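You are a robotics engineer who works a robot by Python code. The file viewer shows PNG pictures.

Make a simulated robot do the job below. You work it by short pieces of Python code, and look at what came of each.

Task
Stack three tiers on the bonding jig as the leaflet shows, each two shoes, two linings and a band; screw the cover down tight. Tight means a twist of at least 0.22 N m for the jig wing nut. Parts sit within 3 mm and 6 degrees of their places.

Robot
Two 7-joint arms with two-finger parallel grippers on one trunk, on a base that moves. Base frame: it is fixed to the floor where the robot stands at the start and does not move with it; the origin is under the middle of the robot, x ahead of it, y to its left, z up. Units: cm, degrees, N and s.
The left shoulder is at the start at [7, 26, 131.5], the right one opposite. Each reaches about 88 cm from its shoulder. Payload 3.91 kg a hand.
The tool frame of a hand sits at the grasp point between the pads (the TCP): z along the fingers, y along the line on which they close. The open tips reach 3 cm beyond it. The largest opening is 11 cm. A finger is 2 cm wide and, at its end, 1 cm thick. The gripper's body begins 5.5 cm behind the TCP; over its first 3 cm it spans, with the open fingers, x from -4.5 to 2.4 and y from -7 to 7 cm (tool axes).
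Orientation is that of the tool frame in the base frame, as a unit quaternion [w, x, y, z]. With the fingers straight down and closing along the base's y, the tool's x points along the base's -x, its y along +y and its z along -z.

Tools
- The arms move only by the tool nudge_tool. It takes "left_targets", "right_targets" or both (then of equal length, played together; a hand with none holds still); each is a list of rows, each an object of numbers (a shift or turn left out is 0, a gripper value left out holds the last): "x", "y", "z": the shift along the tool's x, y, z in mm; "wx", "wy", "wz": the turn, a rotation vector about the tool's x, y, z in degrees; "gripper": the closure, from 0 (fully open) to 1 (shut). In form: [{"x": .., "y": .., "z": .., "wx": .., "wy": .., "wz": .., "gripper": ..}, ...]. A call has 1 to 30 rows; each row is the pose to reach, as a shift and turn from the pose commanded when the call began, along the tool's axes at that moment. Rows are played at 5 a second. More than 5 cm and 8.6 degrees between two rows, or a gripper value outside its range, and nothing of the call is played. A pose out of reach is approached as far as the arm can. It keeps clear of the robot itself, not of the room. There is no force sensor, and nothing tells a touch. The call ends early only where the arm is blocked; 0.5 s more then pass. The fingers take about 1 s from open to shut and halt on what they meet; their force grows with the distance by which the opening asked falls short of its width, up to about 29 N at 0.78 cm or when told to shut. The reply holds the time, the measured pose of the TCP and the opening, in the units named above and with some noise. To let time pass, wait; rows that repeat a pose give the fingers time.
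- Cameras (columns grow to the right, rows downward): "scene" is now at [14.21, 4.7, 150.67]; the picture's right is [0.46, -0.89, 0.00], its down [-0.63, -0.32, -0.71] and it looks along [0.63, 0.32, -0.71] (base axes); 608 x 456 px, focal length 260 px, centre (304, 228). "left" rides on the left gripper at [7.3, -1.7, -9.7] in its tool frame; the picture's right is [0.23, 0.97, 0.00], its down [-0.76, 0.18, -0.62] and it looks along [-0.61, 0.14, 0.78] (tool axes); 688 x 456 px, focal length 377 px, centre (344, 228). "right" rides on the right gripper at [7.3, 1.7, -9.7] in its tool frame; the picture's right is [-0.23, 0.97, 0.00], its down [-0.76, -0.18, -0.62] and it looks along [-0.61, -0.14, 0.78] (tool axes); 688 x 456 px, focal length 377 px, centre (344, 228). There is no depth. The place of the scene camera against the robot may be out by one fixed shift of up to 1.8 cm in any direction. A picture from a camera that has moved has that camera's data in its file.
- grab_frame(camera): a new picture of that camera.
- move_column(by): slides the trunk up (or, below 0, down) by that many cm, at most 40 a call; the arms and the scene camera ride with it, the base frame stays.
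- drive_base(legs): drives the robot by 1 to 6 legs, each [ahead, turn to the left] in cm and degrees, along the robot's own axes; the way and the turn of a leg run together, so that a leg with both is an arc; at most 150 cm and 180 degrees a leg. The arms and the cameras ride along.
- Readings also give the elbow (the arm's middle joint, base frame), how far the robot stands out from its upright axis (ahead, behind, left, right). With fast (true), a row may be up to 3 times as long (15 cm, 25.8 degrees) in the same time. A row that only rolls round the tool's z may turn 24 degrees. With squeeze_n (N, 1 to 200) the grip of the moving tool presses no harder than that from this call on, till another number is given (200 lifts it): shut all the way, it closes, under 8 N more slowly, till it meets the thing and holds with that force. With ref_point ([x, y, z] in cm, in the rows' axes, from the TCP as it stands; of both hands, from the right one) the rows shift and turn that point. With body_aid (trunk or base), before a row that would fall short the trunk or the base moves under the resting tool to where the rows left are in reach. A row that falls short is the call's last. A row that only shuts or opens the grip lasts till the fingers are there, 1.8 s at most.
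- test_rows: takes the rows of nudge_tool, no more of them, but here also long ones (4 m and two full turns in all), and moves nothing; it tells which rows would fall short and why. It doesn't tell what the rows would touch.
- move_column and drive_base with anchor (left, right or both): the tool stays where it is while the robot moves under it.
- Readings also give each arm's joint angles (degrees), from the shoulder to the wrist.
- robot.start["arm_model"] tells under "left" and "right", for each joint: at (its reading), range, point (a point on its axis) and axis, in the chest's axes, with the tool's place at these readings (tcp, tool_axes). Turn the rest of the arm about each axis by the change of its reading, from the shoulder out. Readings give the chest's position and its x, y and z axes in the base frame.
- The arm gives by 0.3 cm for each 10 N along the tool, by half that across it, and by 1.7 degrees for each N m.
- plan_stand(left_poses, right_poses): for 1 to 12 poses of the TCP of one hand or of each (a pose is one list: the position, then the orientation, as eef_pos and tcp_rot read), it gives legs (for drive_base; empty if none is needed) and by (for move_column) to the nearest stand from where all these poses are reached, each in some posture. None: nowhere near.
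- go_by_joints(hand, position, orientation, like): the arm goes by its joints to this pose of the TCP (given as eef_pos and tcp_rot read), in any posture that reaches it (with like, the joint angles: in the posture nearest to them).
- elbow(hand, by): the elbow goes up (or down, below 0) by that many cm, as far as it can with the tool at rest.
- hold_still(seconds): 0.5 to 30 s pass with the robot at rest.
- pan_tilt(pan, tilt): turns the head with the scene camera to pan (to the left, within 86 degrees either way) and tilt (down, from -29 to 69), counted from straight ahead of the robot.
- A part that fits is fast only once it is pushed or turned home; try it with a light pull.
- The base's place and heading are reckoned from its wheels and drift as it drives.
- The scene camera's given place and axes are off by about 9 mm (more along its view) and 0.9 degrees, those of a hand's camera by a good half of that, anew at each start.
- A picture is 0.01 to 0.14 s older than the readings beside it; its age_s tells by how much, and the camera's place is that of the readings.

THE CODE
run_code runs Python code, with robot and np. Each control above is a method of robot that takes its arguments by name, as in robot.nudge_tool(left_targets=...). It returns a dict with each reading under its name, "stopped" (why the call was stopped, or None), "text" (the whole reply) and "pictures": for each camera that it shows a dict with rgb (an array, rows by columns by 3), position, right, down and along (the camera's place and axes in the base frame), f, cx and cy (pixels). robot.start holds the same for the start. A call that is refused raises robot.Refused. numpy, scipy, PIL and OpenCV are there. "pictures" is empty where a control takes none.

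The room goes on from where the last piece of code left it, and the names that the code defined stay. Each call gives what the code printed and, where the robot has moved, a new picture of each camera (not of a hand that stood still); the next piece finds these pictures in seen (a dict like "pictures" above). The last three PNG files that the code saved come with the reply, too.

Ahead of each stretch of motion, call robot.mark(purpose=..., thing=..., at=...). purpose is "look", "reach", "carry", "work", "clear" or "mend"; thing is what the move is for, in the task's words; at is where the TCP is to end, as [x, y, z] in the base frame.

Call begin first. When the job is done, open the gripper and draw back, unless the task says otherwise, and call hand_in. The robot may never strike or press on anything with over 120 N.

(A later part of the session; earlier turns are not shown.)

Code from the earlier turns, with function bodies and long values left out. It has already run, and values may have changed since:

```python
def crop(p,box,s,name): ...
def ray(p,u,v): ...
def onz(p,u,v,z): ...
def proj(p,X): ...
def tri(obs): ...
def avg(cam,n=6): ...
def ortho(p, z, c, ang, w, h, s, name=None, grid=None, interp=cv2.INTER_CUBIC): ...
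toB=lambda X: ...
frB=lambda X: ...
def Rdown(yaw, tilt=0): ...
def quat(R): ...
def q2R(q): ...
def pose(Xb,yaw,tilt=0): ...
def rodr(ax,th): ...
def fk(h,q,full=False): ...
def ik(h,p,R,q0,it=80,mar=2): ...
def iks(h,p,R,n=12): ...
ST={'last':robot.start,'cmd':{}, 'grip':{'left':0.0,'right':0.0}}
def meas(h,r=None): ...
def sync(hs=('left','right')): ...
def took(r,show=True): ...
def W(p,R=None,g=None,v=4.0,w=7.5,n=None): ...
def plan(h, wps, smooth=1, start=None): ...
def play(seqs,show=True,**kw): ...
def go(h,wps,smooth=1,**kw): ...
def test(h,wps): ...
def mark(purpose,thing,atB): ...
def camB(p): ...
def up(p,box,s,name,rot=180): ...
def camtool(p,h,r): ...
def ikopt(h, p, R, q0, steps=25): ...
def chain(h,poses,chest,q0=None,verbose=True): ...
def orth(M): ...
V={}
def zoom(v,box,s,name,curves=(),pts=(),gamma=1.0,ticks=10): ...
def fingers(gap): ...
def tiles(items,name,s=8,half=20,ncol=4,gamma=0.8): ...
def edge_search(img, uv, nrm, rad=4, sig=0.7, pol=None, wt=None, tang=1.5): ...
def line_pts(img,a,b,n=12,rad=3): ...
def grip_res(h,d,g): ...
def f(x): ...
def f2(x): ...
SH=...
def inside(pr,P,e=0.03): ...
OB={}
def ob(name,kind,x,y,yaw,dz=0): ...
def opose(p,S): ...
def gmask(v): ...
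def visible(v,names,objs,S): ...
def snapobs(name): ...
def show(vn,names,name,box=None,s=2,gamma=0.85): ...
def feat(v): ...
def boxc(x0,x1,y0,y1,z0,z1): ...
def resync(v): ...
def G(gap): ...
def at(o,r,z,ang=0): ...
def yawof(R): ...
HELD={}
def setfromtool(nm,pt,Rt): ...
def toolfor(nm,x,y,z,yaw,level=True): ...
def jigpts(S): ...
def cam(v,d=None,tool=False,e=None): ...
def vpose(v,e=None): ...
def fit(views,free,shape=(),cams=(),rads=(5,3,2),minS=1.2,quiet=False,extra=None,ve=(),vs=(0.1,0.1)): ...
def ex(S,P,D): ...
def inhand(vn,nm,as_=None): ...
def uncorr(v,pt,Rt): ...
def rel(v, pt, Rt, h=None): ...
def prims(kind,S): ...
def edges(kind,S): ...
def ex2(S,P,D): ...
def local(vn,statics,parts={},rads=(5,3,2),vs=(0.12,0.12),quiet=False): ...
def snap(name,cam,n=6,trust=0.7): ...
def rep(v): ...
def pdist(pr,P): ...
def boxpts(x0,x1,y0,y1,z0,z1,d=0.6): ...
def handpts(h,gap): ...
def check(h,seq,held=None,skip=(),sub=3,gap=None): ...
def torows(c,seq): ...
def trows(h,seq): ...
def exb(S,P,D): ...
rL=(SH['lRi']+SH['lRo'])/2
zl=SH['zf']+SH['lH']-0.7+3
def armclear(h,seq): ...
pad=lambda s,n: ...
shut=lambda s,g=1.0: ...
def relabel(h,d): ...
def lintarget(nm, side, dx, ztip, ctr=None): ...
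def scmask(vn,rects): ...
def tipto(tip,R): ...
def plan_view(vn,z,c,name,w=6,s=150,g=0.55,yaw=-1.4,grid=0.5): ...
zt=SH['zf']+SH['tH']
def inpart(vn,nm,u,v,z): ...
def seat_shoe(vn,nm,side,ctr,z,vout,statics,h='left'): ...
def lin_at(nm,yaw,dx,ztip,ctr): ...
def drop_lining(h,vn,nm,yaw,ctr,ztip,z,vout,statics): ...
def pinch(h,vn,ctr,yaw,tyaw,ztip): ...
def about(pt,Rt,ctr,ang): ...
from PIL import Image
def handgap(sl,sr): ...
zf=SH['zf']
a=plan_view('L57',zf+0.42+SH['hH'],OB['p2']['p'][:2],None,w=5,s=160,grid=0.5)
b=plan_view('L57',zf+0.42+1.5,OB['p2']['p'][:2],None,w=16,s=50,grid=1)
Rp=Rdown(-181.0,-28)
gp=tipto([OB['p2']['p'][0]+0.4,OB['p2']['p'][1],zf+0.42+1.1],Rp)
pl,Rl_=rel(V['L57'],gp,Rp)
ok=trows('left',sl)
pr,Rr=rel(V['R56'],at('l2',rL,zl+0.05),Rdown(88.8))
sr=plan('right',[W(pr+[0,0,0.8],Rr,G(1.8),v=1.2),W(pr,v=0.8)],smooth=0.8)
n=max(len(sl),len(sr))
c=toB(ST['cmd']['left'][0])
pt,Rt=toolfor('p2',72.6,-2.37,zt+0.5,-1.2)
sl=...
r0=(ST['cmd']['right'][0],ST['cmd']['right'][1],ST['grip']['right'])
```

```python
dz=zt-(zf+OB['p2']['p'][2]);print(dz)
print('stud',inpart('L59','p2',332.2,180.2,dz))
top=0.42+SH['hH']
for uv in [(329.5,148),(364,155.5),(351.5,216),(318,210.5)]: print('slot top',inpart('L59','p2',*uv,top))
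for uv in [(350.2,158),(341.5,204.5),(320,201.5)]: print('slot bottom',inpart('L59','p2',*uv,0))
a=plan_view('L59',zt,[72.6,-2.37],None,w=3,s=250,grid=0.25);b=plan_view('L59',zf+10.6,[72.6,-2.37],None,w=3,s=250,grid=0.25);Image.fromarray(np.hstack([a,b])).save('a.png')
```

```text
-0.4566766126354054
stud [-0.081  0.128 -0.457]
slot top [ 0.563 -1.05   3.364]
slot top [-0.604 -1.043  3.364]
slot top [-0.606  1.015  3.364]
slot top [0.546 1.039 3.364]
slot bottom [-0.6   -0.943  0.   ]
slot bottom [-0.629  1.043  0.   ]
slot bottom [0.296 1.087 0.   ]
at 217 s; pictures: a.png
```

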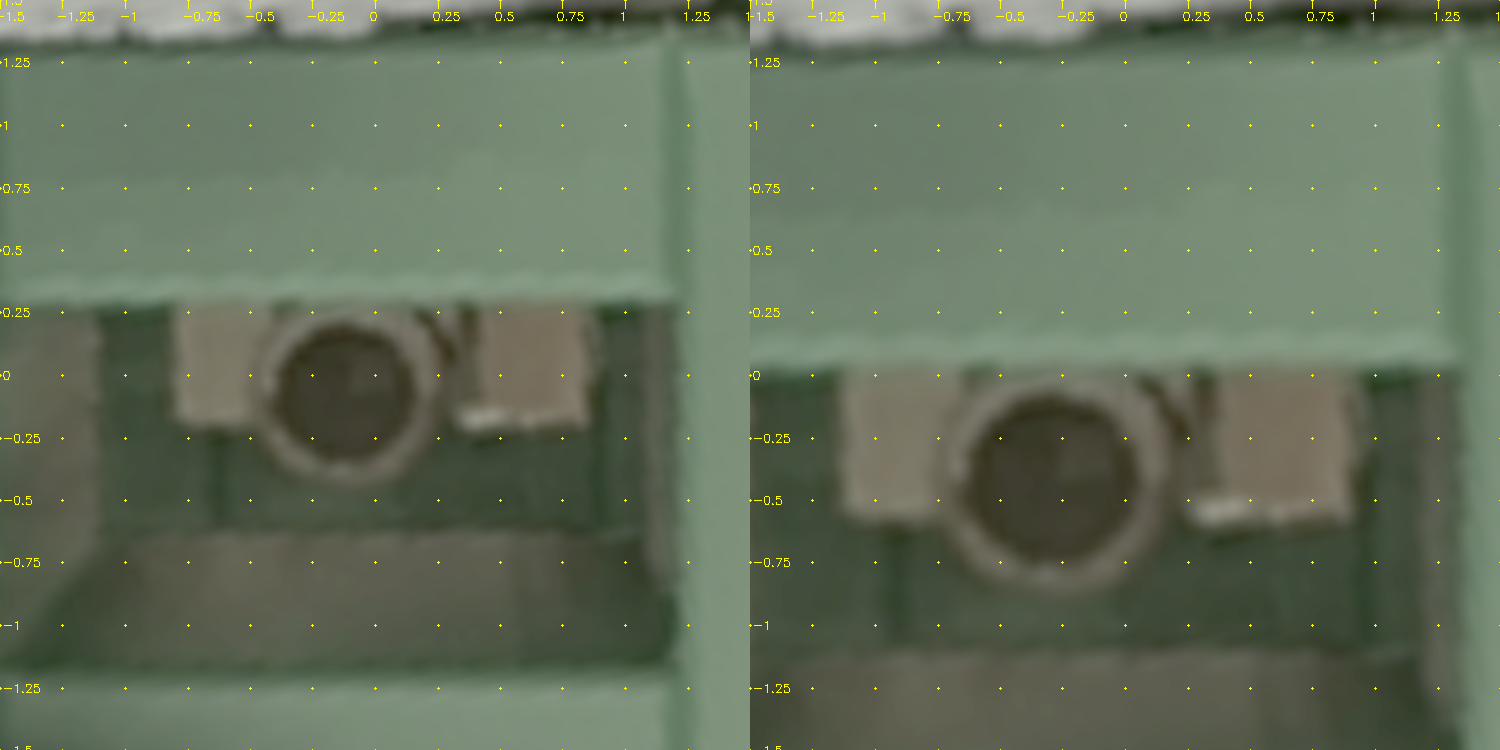

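```python
c=toB(ST['cmd']['left'][0]);d=np.array([-0.04,0.09,0])
mark('carry','spacer plate',c+d+[0,0,-6.9])
go('left',[W(c+d+[0,0,-0.2],n=1),W(c+d+[0,0,-1.2],v=0.6),W(c+d+[0,0,-3.3],v=1.0)],smooth=0.6,show=False)
rep(snap('L60','left',4));setfromtool('p2',*vpose(V['L60']));print(OB['p2']['p'])
a=plan_view('L60',zf+10.6,OB['p2']['p'][:2],None,w=3,s=250,grid=0.25);b=plan_view('L60',zt,OB['p2']['p'][:2],None,w=3,s=250,grid=0.25);Image.fromarray(np.hstack([a,b])).save('a.png')
```

```text
L60 raw-cmd [ 0.098  0.169 -0.119] [-0.038 -0.184  0.142] meas-cmd [ 0.105 -0.002 -0.02 ] gap 2.79
[72.606 -2.258 11.58  -1.058 -0.037 -0.184]
at 219 s; pictures: scene, left, a.png
```

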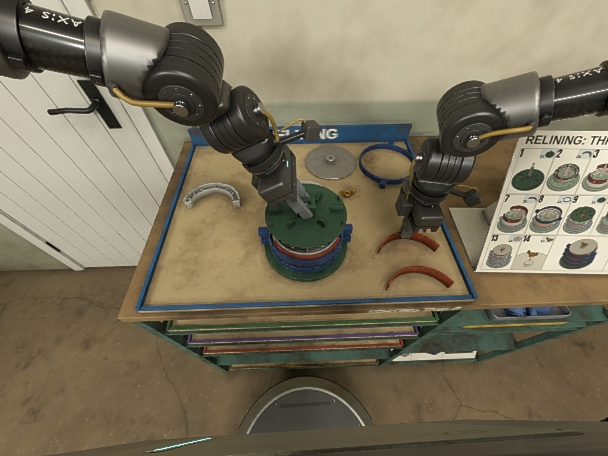

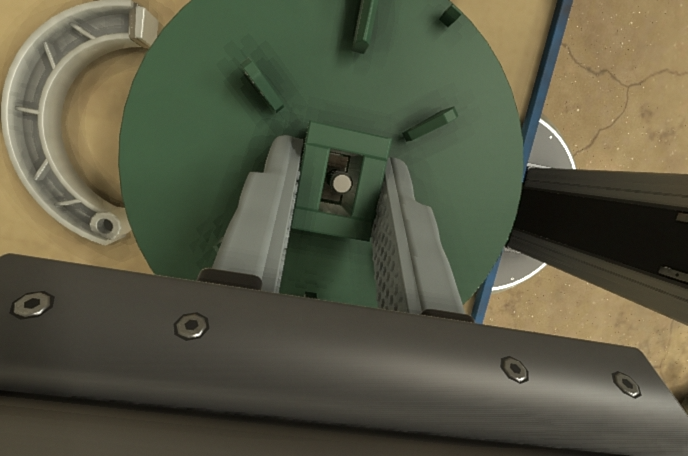

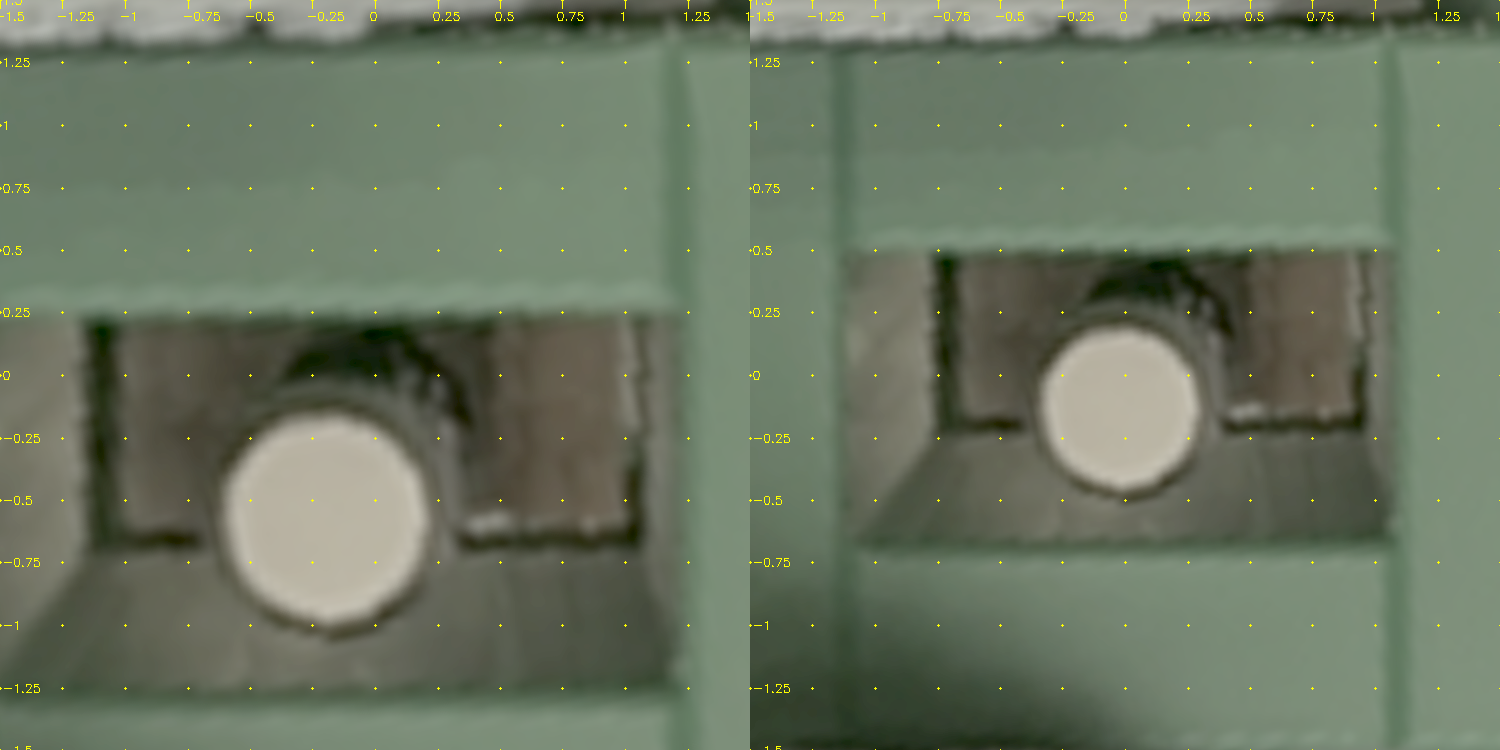

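```python
c=toB(ST['cmd']['left'][0]);d=np.array([-0.08,0.0,0])
mark('carry','spacer plate',c+d+[0,0,-3.7])
go('left',[W(c+d+[0,0,-0.2],n=1),W(c+d+[0,0,-1.7],v=0.5)],smooth=0.6,show=False)
e=toB(meas('left')[0]-ST['cmd']['left'][0]);print('err',e);assert e[2]<0.2
go('left',[W(c+d+[0,0,-3.0],v=0.8),W(c+d+[0,0,-3.72],v=0.4),W(None,n=0.6)],smooth=0.6,show=False)
e=toB(meas('left')[0]-ST['cmd']['left'][0]);print('err',e)
rep(snap('L61','left',3));setfromtool('p2',*vpose(V['L61']));print(OB['p2']['p']);snap('S44','scene',5)
scmask('S44',[(200,100,318,228)]);fit({'S44':['p2','jig','b1','b2']},{'p2':[2]},rads=(3,2))
show('S44',['p2','jig','b1','b2'],'b.png',box=(250,170,360,290),s=7)
plan_view('L61',zf+OB['p2']['p'][2]+0.42+SH['hH'],OB['p2']['p'][:2],'a.png',w=5,s=160,grid=0.5);
```

```text
err [-0.128 -0.016 -0.02 ]
err [ 0.005 -0.086  0.03 ]
L61 raw-cmd [0.073 0.035 0.084] [-0.092 -0.357  0.13 ] meas-cmd [ 0.005 -0.086  0.03 ] gap 2.79
[72.52  -2.294  7.899 -1.07  -0.092 -0.357]
S44/p2 n66 0.32  S44/jig n92 0.13  S44/b1 n97 0.20  S44/b2 n97 0.35
  p2 [72.52  -2.294  7.819 -1.07  -0.092 -0.357] sd [0.07]
at 222 s; pictures: scene, left, b.png, a.png
```

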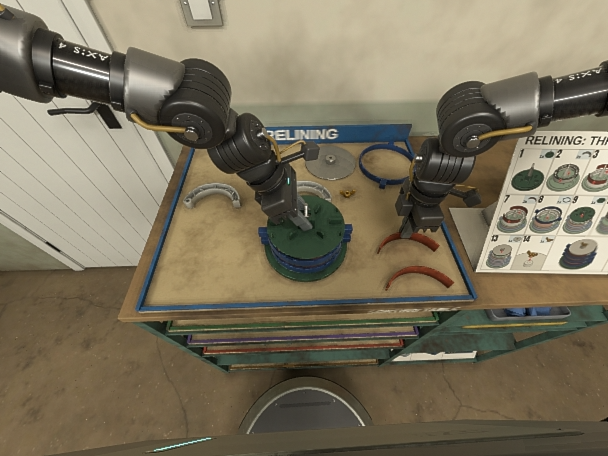

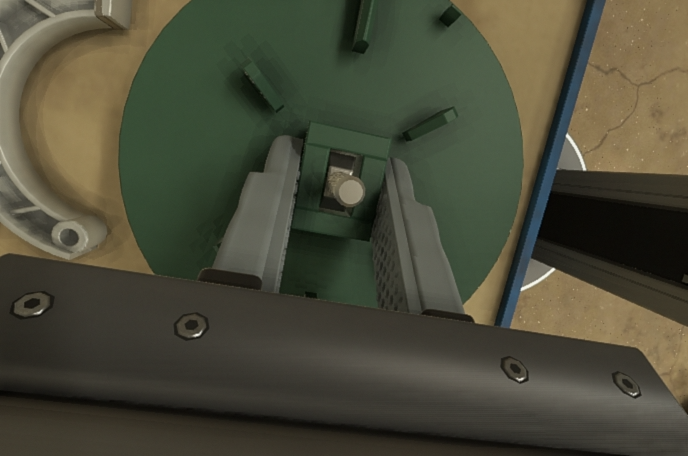

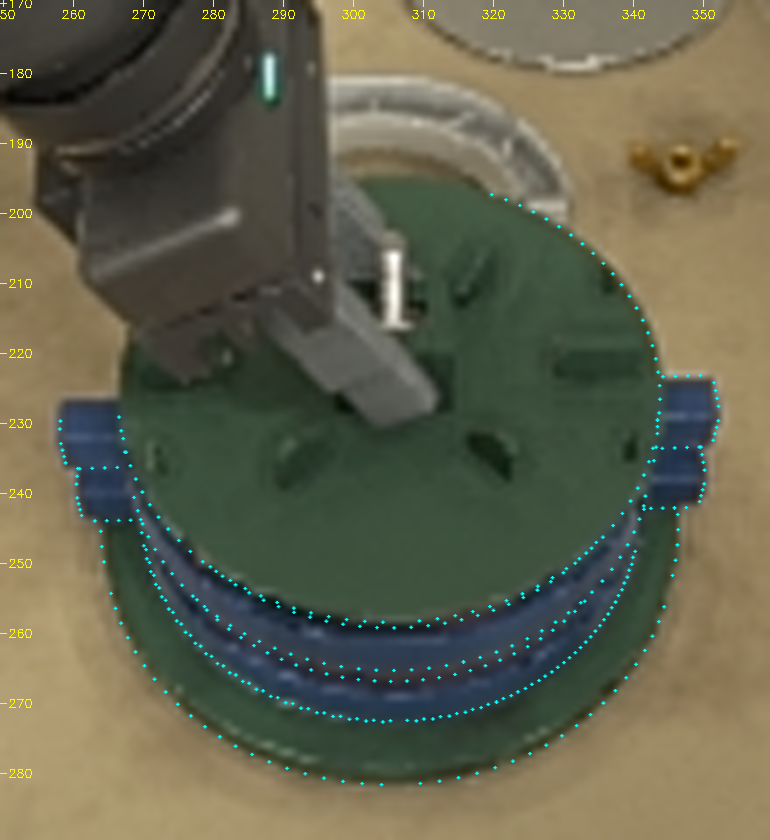

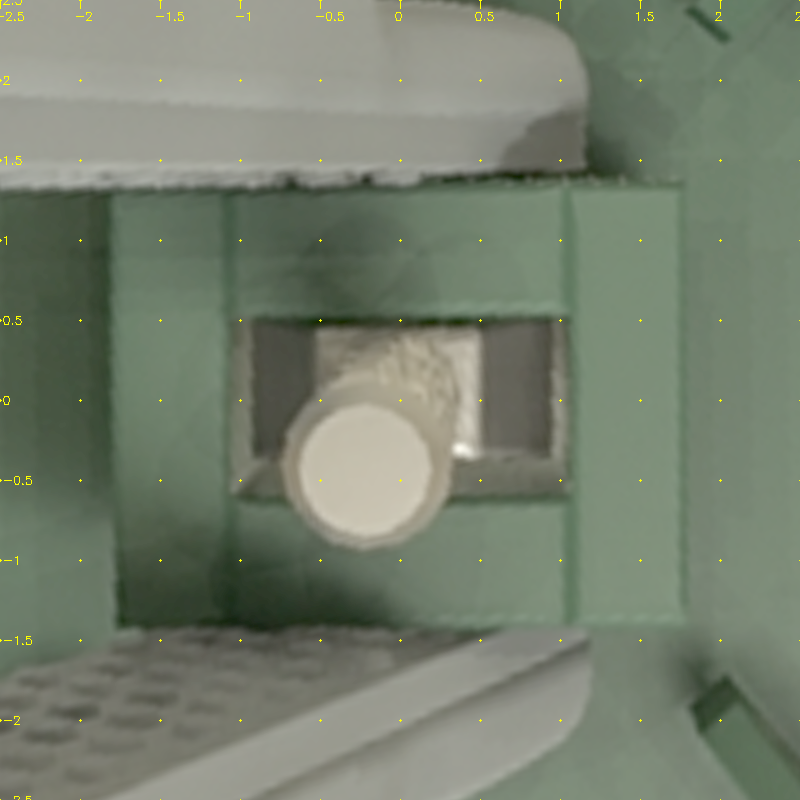

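```python
mark('clear','spacer plate',toB(ST['cmd']['left'][0])+[0,2,6])
go('left',[W(None,None,G(4.2),n=1.5)],smooth=0,show=False)
rep(snap('L62','left',3))
OB['p2']['p']=np.array([72.53,-2.31,7.93,-1.07,0,0]);z3=zf+8.37;zt3=z3+2.77
c=toB(ST['cmd']['left'][0]);gs=at('s6',6.22,zf+3.8);Rs=Rdown(-271.4)
sl=plan('left',[W(c+[0,1.0,3],None,v=2.5),W(c+[0.3,1.5,6.3],Rdown(-271.4,-24),G(4.4)),W([86,-2,106],Rdown(-271.4,-6)),W(gs+[0,0,8],Rs),W(gs+[0,0,3.0],Rs,G(4.4),v=3)],smooth=1.3)
check('left',sl);handgap(sl,[r0])
ok=trows('left',sl+plan('left',[W(gs)],start=sl[-1]))
if ok:
    mark('reach','shoe',gs);play({'left':sl})
    rep(snap('L63','left',4));snap('S45','scene',6);fit({'L63':['s6']},{'s6':[0,1,3]},rads=(5,3,2));show('L63',['s6','jig','p2','b1','b2'],'a.png')
    zoom(V['S45'],(250,170,360,290),7,'b.png',gamma=0.7)
```

```text
L62 raw-cmd [-0.065  0.033  0.019] [ 0.247 -0.228  0.168] meas-cmd [-0.058 -0.08   0.05 ] gap 4.2
rows 11 fing-p2 0.65@1; fing-jigpost 0.80@4; fing-p1 1.38@1; fing-s6 1.49@11
hand gap (13.6, 4)
left hand would fall short: row 9, 10, 11, 12, 13 (row 9: joint 2, 3 at its end (1 is at the shoulder); short by 0.4 cm and 0.0 degrees; another posture of the arm reaches the last pose; with body_aid the robot looks for a place from which the rows are in reach)
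at 224 s; pictures: scene, left
```

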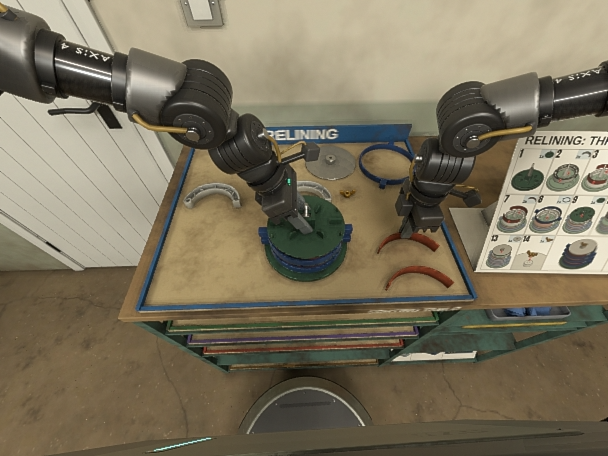

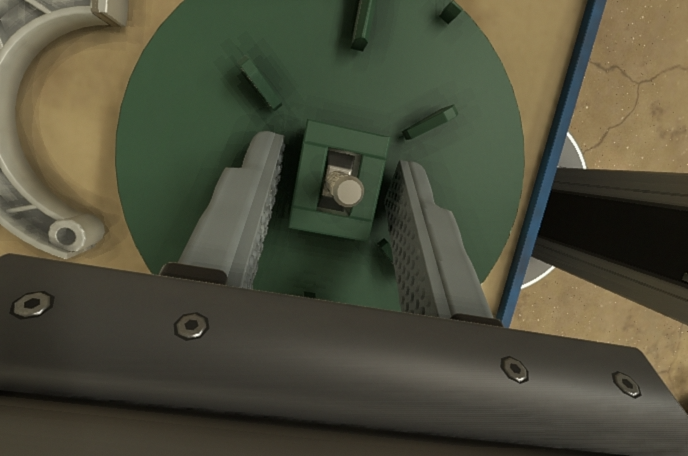

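```python
print(ST['last']['left_joint angles'],[j['range'] for j in robot.start['arm_model']['left']['joints']] if 'joints' in robot.start['arm_model']['left'] else robot.start['arm_model']['left'])
for tl in (-8,-14,-20):
    Rs=Rdown(-271.4,tl);gs=tipto(at('s6',6.22,zf+0.9)+[0,-0.3,0],Rs)
    sl=plan('left',[W(c+[0,1.0,3],None,v=2.5),W(c+[0.3,1.5,6.3],Rdown(-271.4,-26),G(4.4)),W([86,-1,106],Rdown(-271.4,tl)),W(gs+[0,0,8],Rs),W(gs+[0,0,3.0],Rs,G(4.4),v=3)],smooth=1.3)
    ex=plan('left',[W(gs),W(gs+[-1,0,10.5]),W(gs+[-11.5,0,11]),W(gs+[-11.5,0,8.4])],start=sl[-1])
    print(tl);trows('left',sl+ex)
    for P_ in (gs,gs+[0,0,10]):
        q,e,m=ikopt('left',P_-toB(ST['last']['chest position']),Rs,np.array(ST['last']['left_joint angles']),20);print(q.round(0),round(e,2),round(m))
```

```text
[107.5, 14.4, -117.7, 108.4, -34.6, 7.4, -84.5] {'at': [-19.24, 128.27, 21.57, 122.65, -66.98, 28.29, 142.34], 'range': [[-66.0, 170.0], [-23.0, 147.0], [-147.0, 147.0], [2.0, 144.0], [-84.0, 84.0], [-115.0, 115.0], [-172.0, 172.0]], 'point': [[6.98, 18.78, 0.01], [6.98, 26.01, 0.01], [9.3, 34.92, 6.65], [17.72, 55.01, 22.03], [36.34, 42.4, 15.52], [39.25, 44.65, 8.69], [39.25, 44.65, 3.19]], 'axis': [[0.0, -1.0, 0.0], [0.9442, 0.0, -0.3294], [-0.204, -0.7851, -0.5848], [0.1065, 0.576, -0.8105], [-0.6968, -0.5382, -0.4741], [-0.6112, 0.7915, -0.0002], [-0.0003, 0.0, 1.0]], 'slides': [False, False, False, False, False, False, False], 'tcp': [39.26, 44.65, -10.31], 'tool_axes': [[-1.0, -0.0003, -0.0003], [-0.0003, 1.0, 0.0], [0.0003, 0.0, -1.0]]}
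-8
every row is in reach
[  93.  -19. -139.   32.  -50.   45. -113.] 0.0 4
[ 104.  -17. -136.   39.  -54.   50. -112.] 0.01 6
-14
every row is in reach
[  92.  -13. -128.   37.  -52.   38. -117.] 0.0 10
[ 104.  -11. -127.   45.  -54.   44. -113.] 0.0 12
-20
every row is in reach
[  91.   -7. -120.   42.  -50.   34. -119.] 0.0 16
[ 102.   -5. -120.   50.  -53.   39. -114.] 0.02 18
at 224 s; pictures: scene
```

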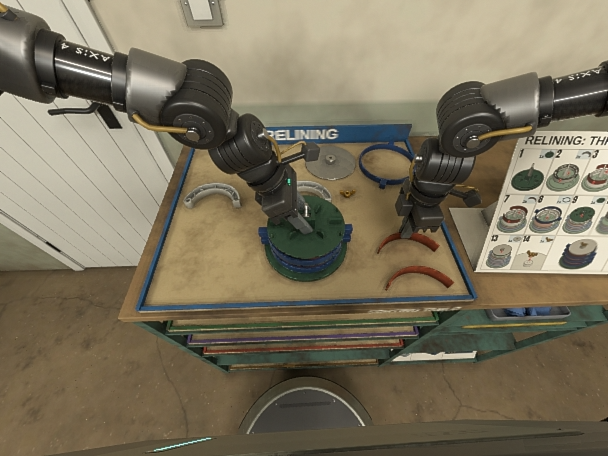

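```python
Rs=Rdown(-271.4,-14);gs=tipto(at('s6',6.22,zf+0.9)+[0,-0.18,0],Rs)
sl=plan('left',[W(c+[0,1.0,3],None,v=2.5),W(c+[0.3,1.5,6.3],Rdown(-271.4,-26),G(4.4)),W([86,-1,105.5],Rs),W(gs+[0,0,8],Rs),W(gs+[0,0,2.8],Rs,G(4.4),v=3)],smooth=1.3)
check('left',sl)
if trows('left',sl):
    mark('reach','shoe',gs);play({'left':sl})
    rep(snap('L63','left',4));snap('S45','scene',6);fit({'L63':['s6']},{'s6':[0,1,3]},rads=(5,3,2));show('L63',['s6','jig','p2','b1','b2'],'a.png')
    zoom(V['S45'],(250,170,360,290),7,'b.png',gamma=0.7)
```

```text
rows 11 fing-p2 0.65@1; fing-jigpost 0.82@4; fing-s6 1.31@11; fing-p1 1.38@1
every row is in reach
t 226.6 stopped None
  left B [90.277 -2.429 95.58 ] gap 4.37 err [-0.048 -0.199  0.053] [-0.099 -0.42  -0.024] q [98.1, -10.0, -131.1, 46.7, -45.5, 39.6, -108.9]
  right B [ 72.676 -25.833  94.1  ] gap 0.42 err [0.04  0.054 0.197] [-0.077 -0.348  0.08 ] q [105.6, 32.2, -124.1, 112.3, -61.8, 2.5, 77.6]
  chest [ 24.502  -0.335 124.24 ]
L63 raw-cmd [-0.104 -0.017 -0.153] [-0.005 -0.255 -0.207] meas-cmd [-0.048 -0.199  0.053] gap 4.37
L63/s6 n89 0.19
  s6 [84.327 -2.458  0.    -1.339  0.     0.   ] sd [0.006 0.008 0.159]
at 227 s; pictures: scene, left, a.png, b.png
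```

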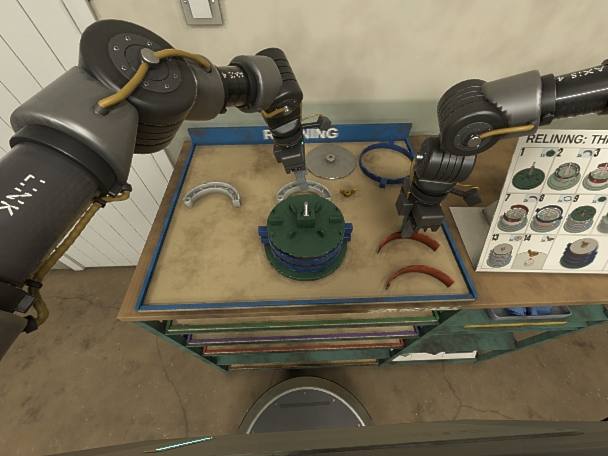

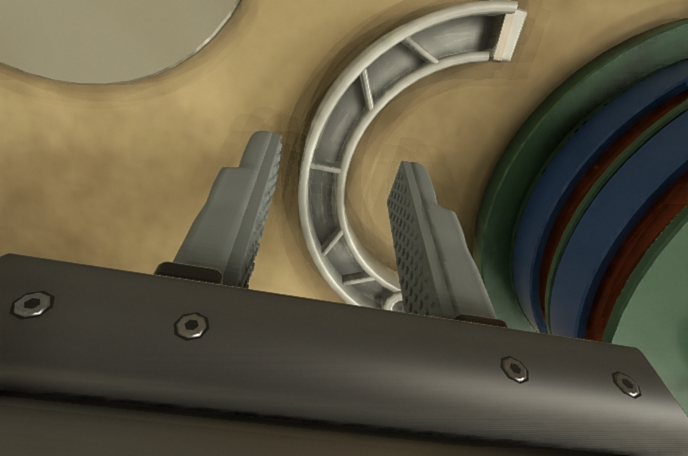

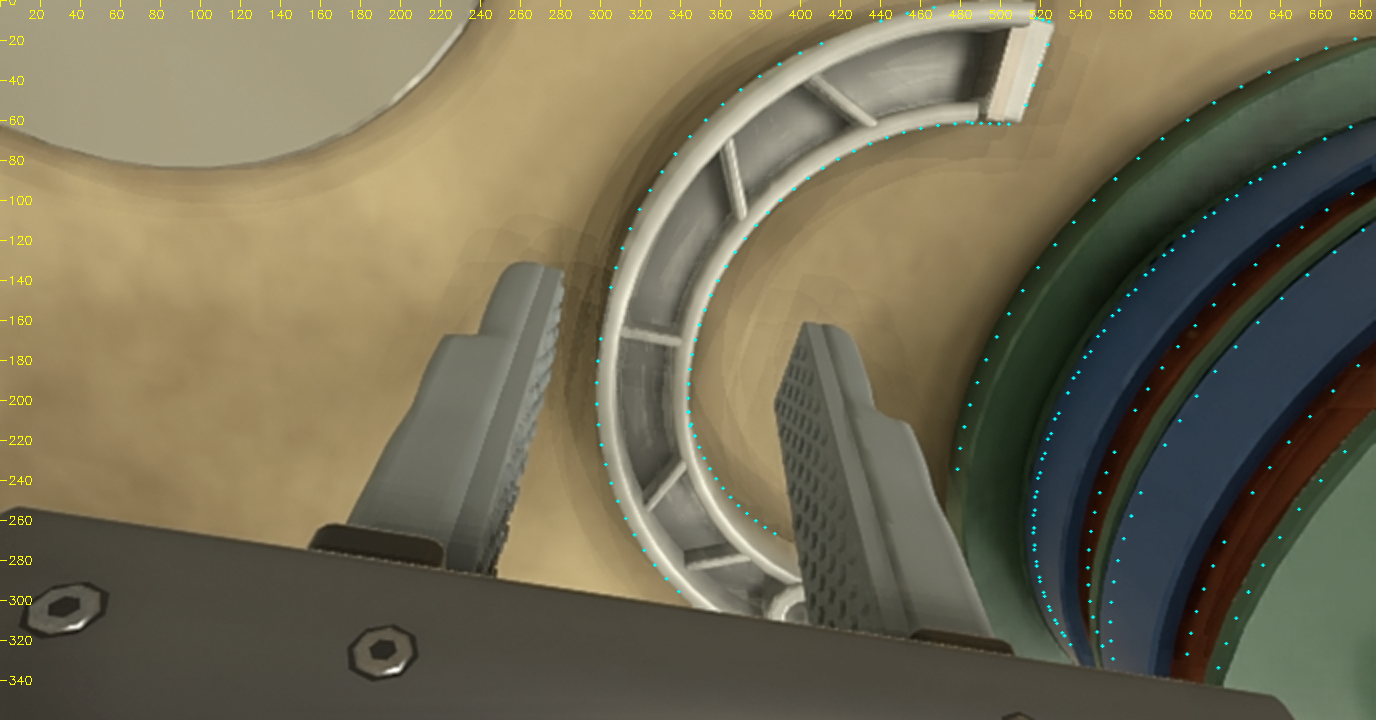

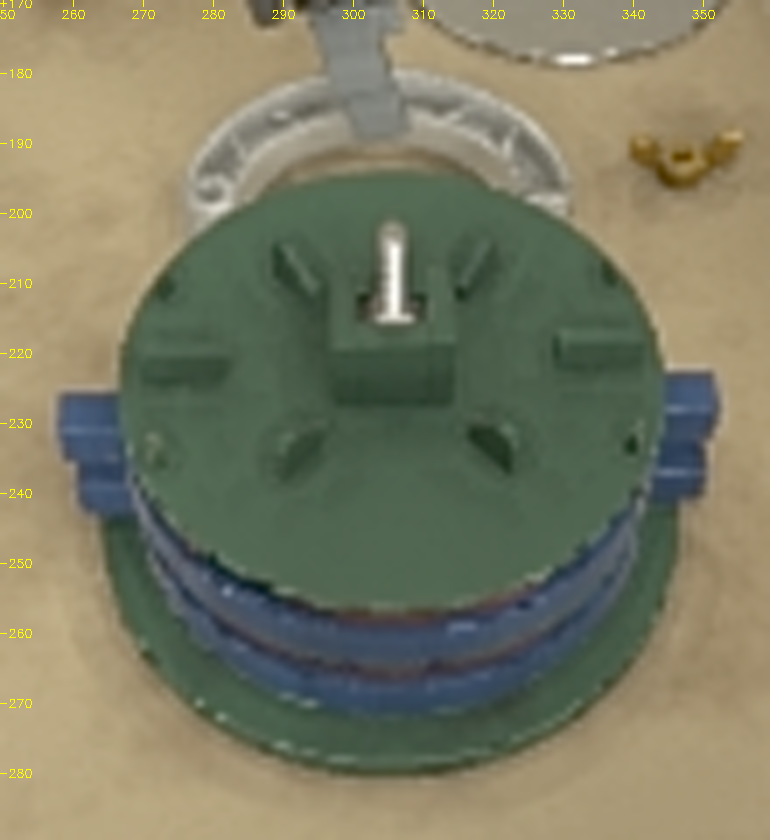

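```python
Rs=Rdown(-271.35,-14);gs=tipto(at('s6',6.3,zf+0.9)+[0,-0.18,0],Rs)
pl,Rl_=rel(V['L63'],gs,Rs)
sl=plan('left',[W(pl+[0,0,1.2],Rl_,G(4.0),v=1.4),W(pl,v=1.1)],smooth=0.8);check('left',sl)
mark('reach','shoe',gs);play({'left':shut(sl)})
rep(snap('L64','left',3));fit({'L64':['s6']},{'s6':[0,1,3]},rads=(5,3,2));inhand('L64','s6');print(HELD['s6'][1]);show('L64',['s6','jig','p2','b1','b2'],'a.png');
```

```text
rows 4 fing-floor 0.66@4; fing-s6 0.89@2
t 228.5 stopped None
  left B [90.71  -1.998 92.73 ] gap 2.29 err [ 0.044  0.03  -0.012] [-0.01   0.107  0.102] q [94.3, -11.7, -134.1, 41.3, -43.7, 41.5, -109.5]
  right B [ 72.689 -25.828  94.08 ] gap 0.42 err [0.053 0.059 0.177] [-0.077 -0.348  0.08 ] q [105.6, 32.2, -124.1, 112.2, -61.8, 2.5, 77.6]
  chest [ 24.506  -0.326 124.28 ]
L64 raw-cmd [ 0.041 -0.019 -0.146] [0.021 0.177 0.041] meas-cmd [ 0.044  0.03  -0.012] gap 2.29
L64/s6 n54 0.28
  s6 [84.457 -2.31   0.    -2.822  0.     0.   ] sd [0.008 0.008 0.144]
in hand s6 [-0.539  6.186  3.832]
[[ 0.031 -0.97   0.242]
 [-1.    -0.03   0.008]
 [-0.    -0.242 -0.97 ]]
at 229 s; pictures: scene, left, a.png
```

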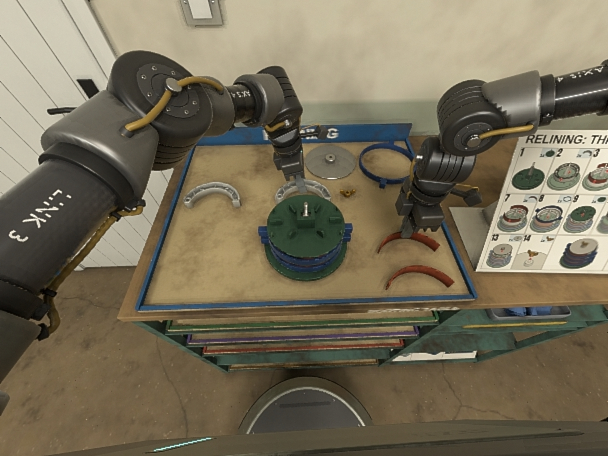

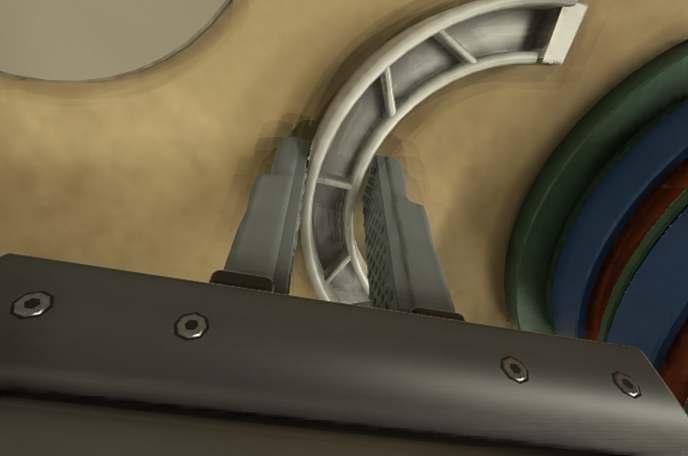

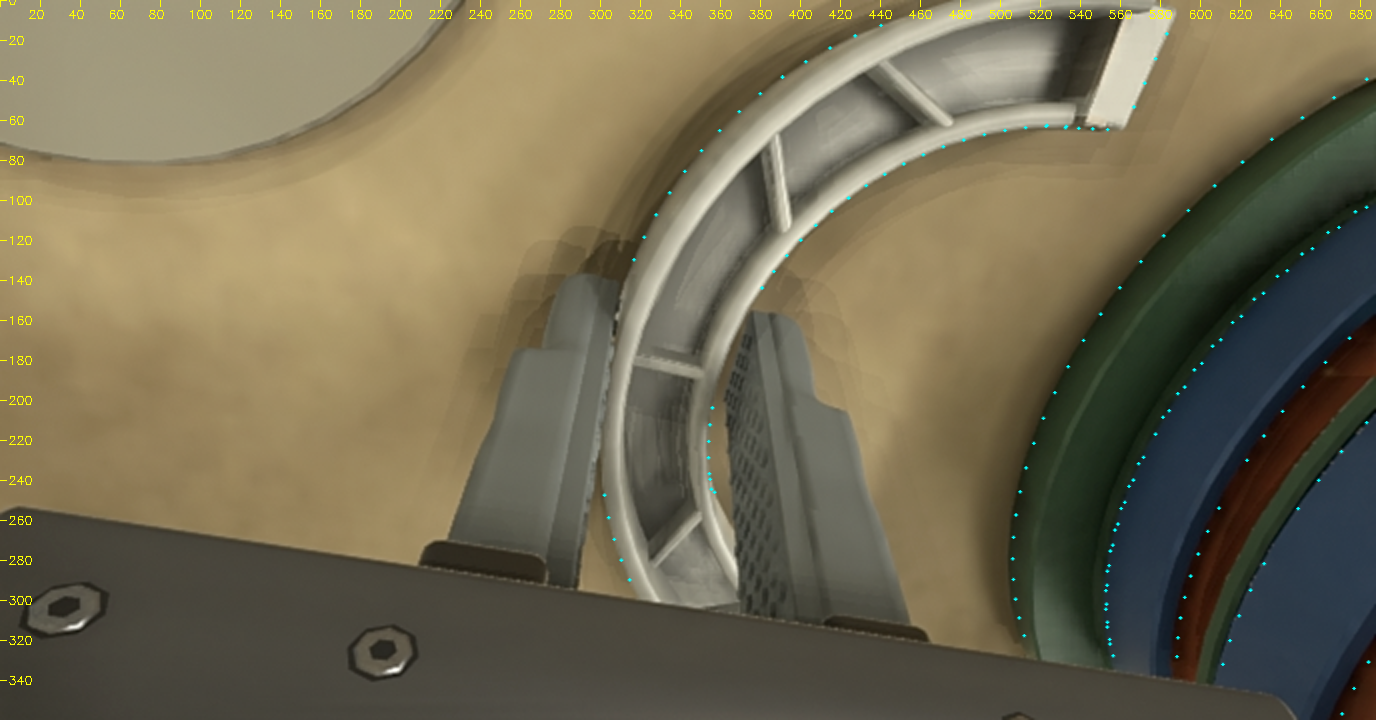

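```python
C3=[72.55,-2.35];c=toB(ST['cmd']['left'][0])
pt,Rt=toolfor('s6',C3[0]+0.05,C3[1],z3+1.75,-1.2);print(pt,yawof(Rt))
sl=plan('left',[W(c+[0,0,3],None,v=2.5),W(c+[-0.6,0,10.2],Rt),W(pt+[5,0,1.2]),W(pt+[0.6,0,0.7]),W(pt,v=1)],smooth=1.3)
check('left',sl,'s6')
if trows('left',sl):
    mark('carry','shoe',pt);play({'left':sl})
    rep(snap('L65','left',5));snap('S46','scene',8);setfromtool('s6',*vpose(V['L65']));print(OB['s6']['p'])
    show('L65',['s6','jig','p2'],'a.png');show('S46',['s6','jig','p2','b1','b2'],'b.png',box=(250,160,360,290),s=7)
```

```text
[ 78.811  -1.89  102.838] 90.52057719024522
rows 8 held-floor 0.33@1; fing-floor 0.99@1
every row is in reach
t 230.6 stopped None
  left B [ 78.714  -1.725 102.89 ] gap 2.29 err [-0.097  0.165  0.052] [ 0.187 -0.004  0.032] q [109.4, 3.9, -115.0, 88.1, -52.1, 21.1, -89.9]
  right B [ 72.711 -25.827  94.07 ] gap 0.42 err [0.075 0.06  0.167] [-0.077 -0.348  0.08 ] q [105.6, 32.2, -124.1, 112.2, -61.8, 2.5, 77.6]
  chest [ 24.533  -0.316 124.27 ]
L65 raw-cmd [-0.128  0.136 -0.117] [ 0.087 -0.049 -0.124] meas-cmd [-0.097  0.165  0.052] gap 2.29
[72.569 -2.286 10.104 -1.324  0.087 -0.049]
at 231 s; pictures: scene, left, a.png, b.png
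```

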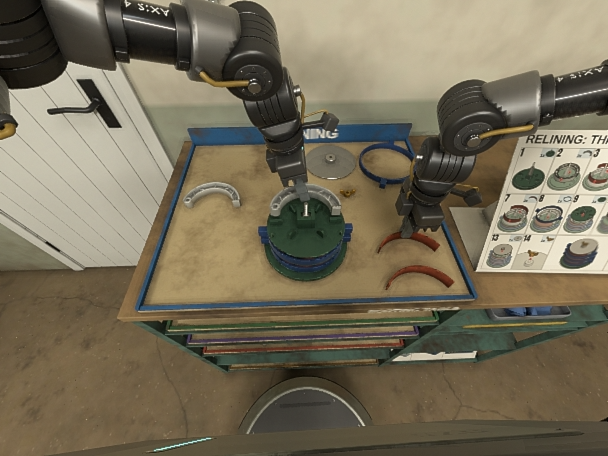

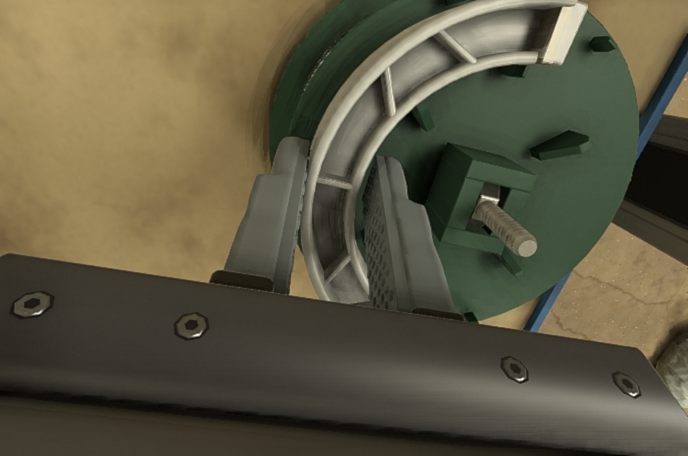

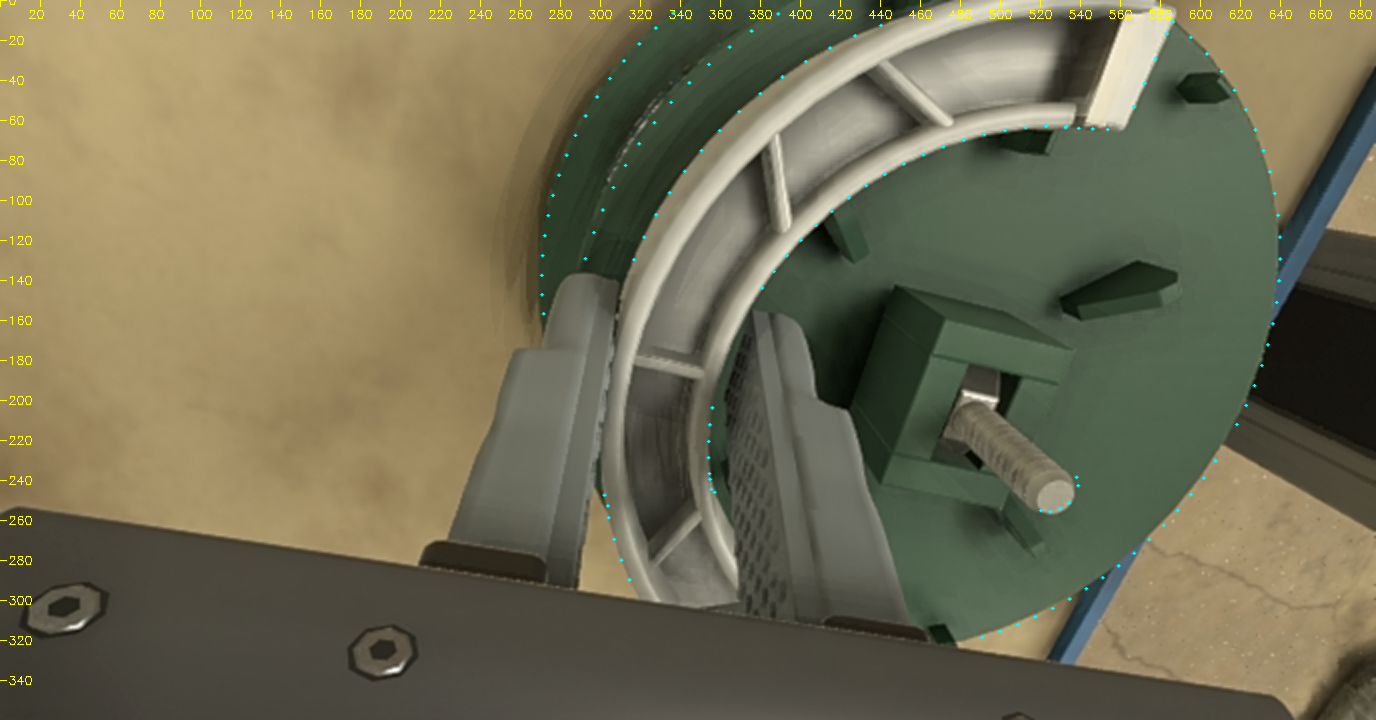

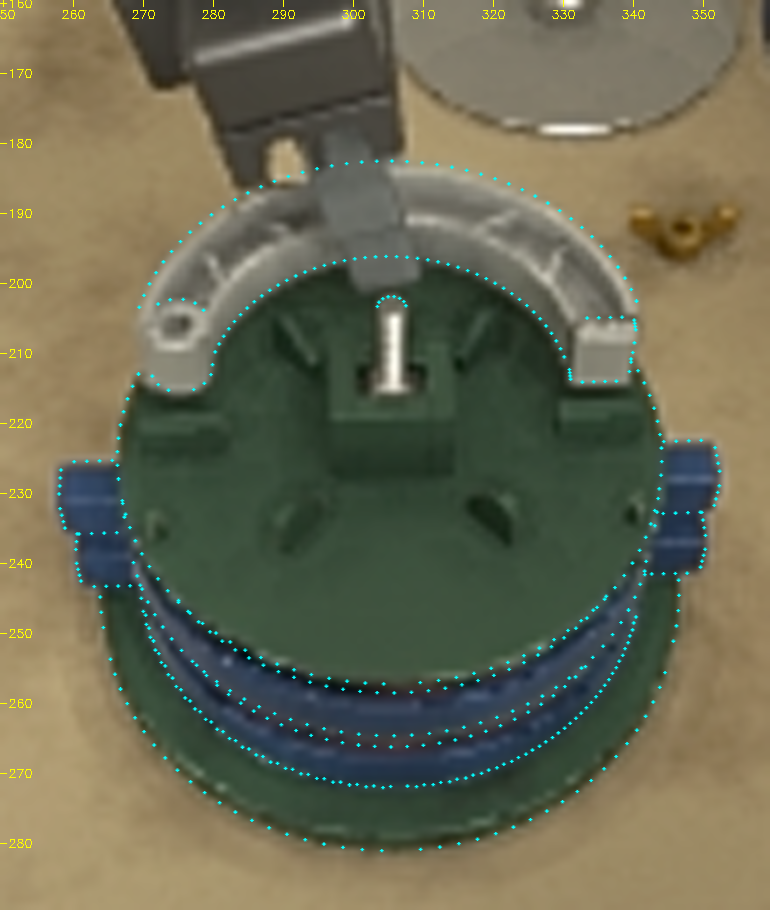

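```python
scmask('S46',[(240,100,311,202)]);V['L65']['e']=np.zeros(6)
fit({'L65':['jig','p2','s6'],'S46':['jig','b1','b2','p2','s6']},{'s6':[0,1,2,3,4,5],'p2':[0,1,2]},ve=['L65'],rads=(4,3,2),vs=(0.12,0.12))
inhand('L65','s6','tmp');print(HELD['s6'][0],vpose(V['L65'])[0]-V['L65']['cmd'][0])
a=plan_view('L65',zf+OB['p2']['p'][2]+0.42+SH['hH'],OB['p2']['p'][:2],None,w=5,s=160,grid=0.5);b=plan_view('S45',z3+1.0,OB['p2']['p'][:2],None,w=20,s=40,grid=1);Image.fromarray(np.hstack([a,b])).save('a.png')
```

```text
L65/jig n23 0.09  L65/p2 n51 0.25  L65/s6 n55 0.15  S46/jig n94 0.08  S46/b1 n97 0.15  S46/b2 n109 0.49  S46/p2 n62 0.31  S46/s6 n76 0.11
  s6 [72.463 -2.295 10.052 -1.414  0.199 -0.252] sd [0.019 0.018 0.042 0.256 0.322 0.361]
  p2 [72.526 -2.375  7.88  -1.07   0.     0.   ] sd [0.02  0.02  0.036]
  L65 [-0.116 -0.012 -0.06  -0.002 -0.013 -0.008]
in hand s6 [-0.538  6.176  3.823]
[-0.539  6.186  3.832] [-0.15   0.033 -0.07 ]
at 231 s; pictures: a.png
```

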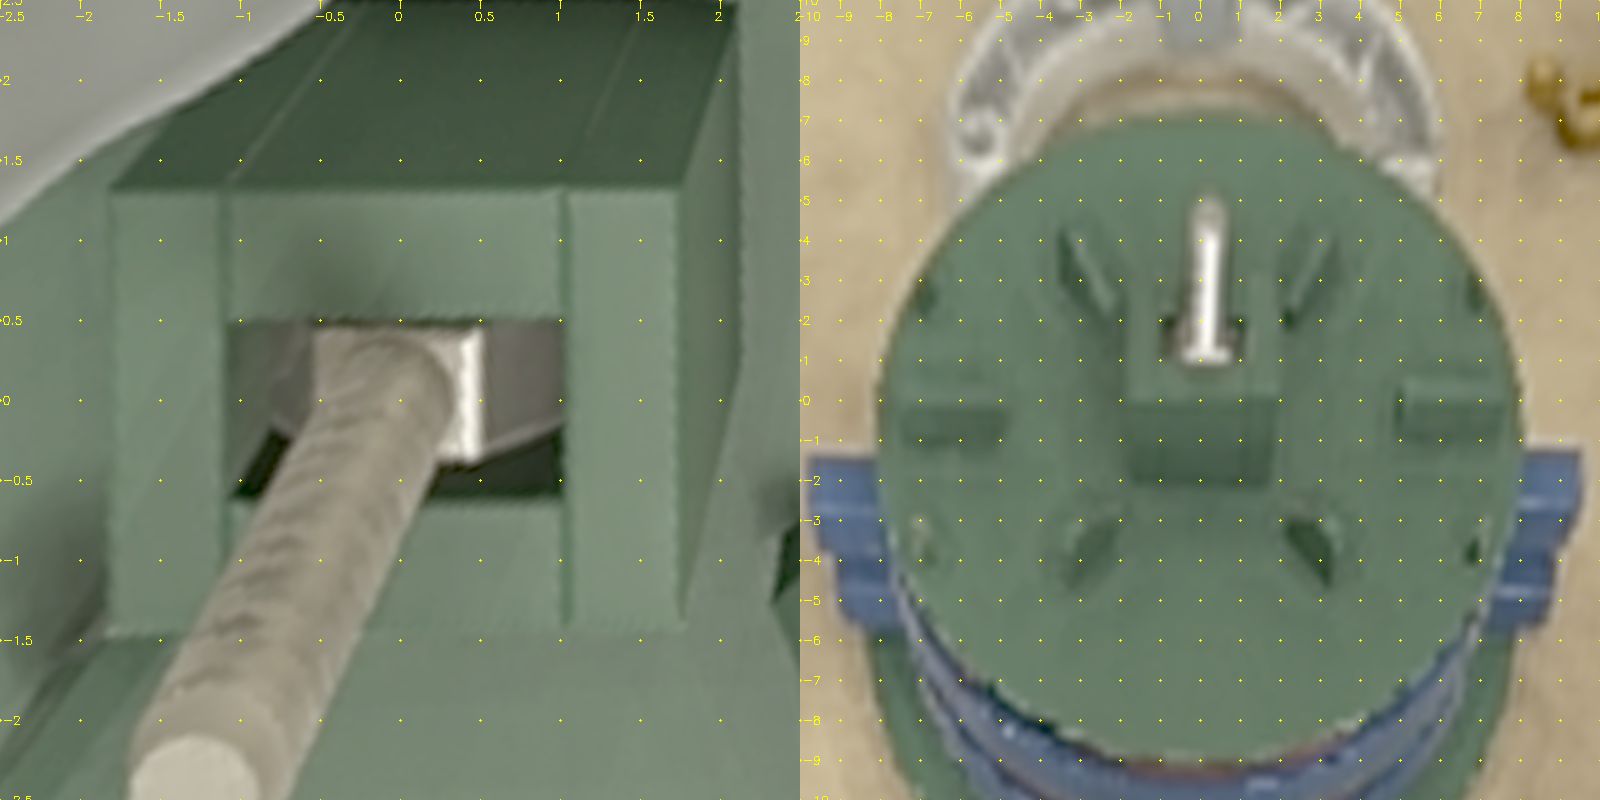

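```python
C3=[72.53,-2.36];z3=zf+8.33;zt3=z3+2.77;OB['p2']['p']=np.array([72.53,-2.36,7.9,-0.9,0,0])
mark('carry','shoe',toolfor('s6',C3[0],C3[1],z3,-1.0)[0])
seat_shoe('L65','s6',0.4,C3,z3,'L66',['jig','p2'])
fit({'L66':['jig','p2','s6']},{'s6':[0,1,2,3]},ve=['L66'],rads=(3,2),vs=(0.12,0.12))
```

```text
contact err [-0.071 -0.009  0.032]
L66 raw-cmd [-0.041  0.027 -0.025] [0.071 0.142 0.225] meas-cmd [-0.131 -0.07   0.042] gap 3.61
L66/jig n18 0.23  L66/p2 n53 0.21  L66/s6 n74 0.18
  s6 [72.596 -2.416  8.37  -0.96   0.     0.   ] sd [0.011 0.012 0.027]
  L66 [-0.048 -0.067 -0.072  0.017 -0.036 -0.027]
  true tool [ 78.845  -1.98  100.929] yaw 90.94 true-cmd [-0.074 -0.073 -0.069] [0.088 0.106 0.198]
L66/jig n18 0.21  L66/p2 n53 0.22  L66/s6 n74 0.17
  s6 [72.597 -2.417  8.384 -0.811  0.     0.   ] sd [0.011 0.012 0.033 0.233]
  L66 [-0.049 -0.064 -0.071  0.022 -0.041  0.006]
at 233 s; pictures: scene, left, a.png
```

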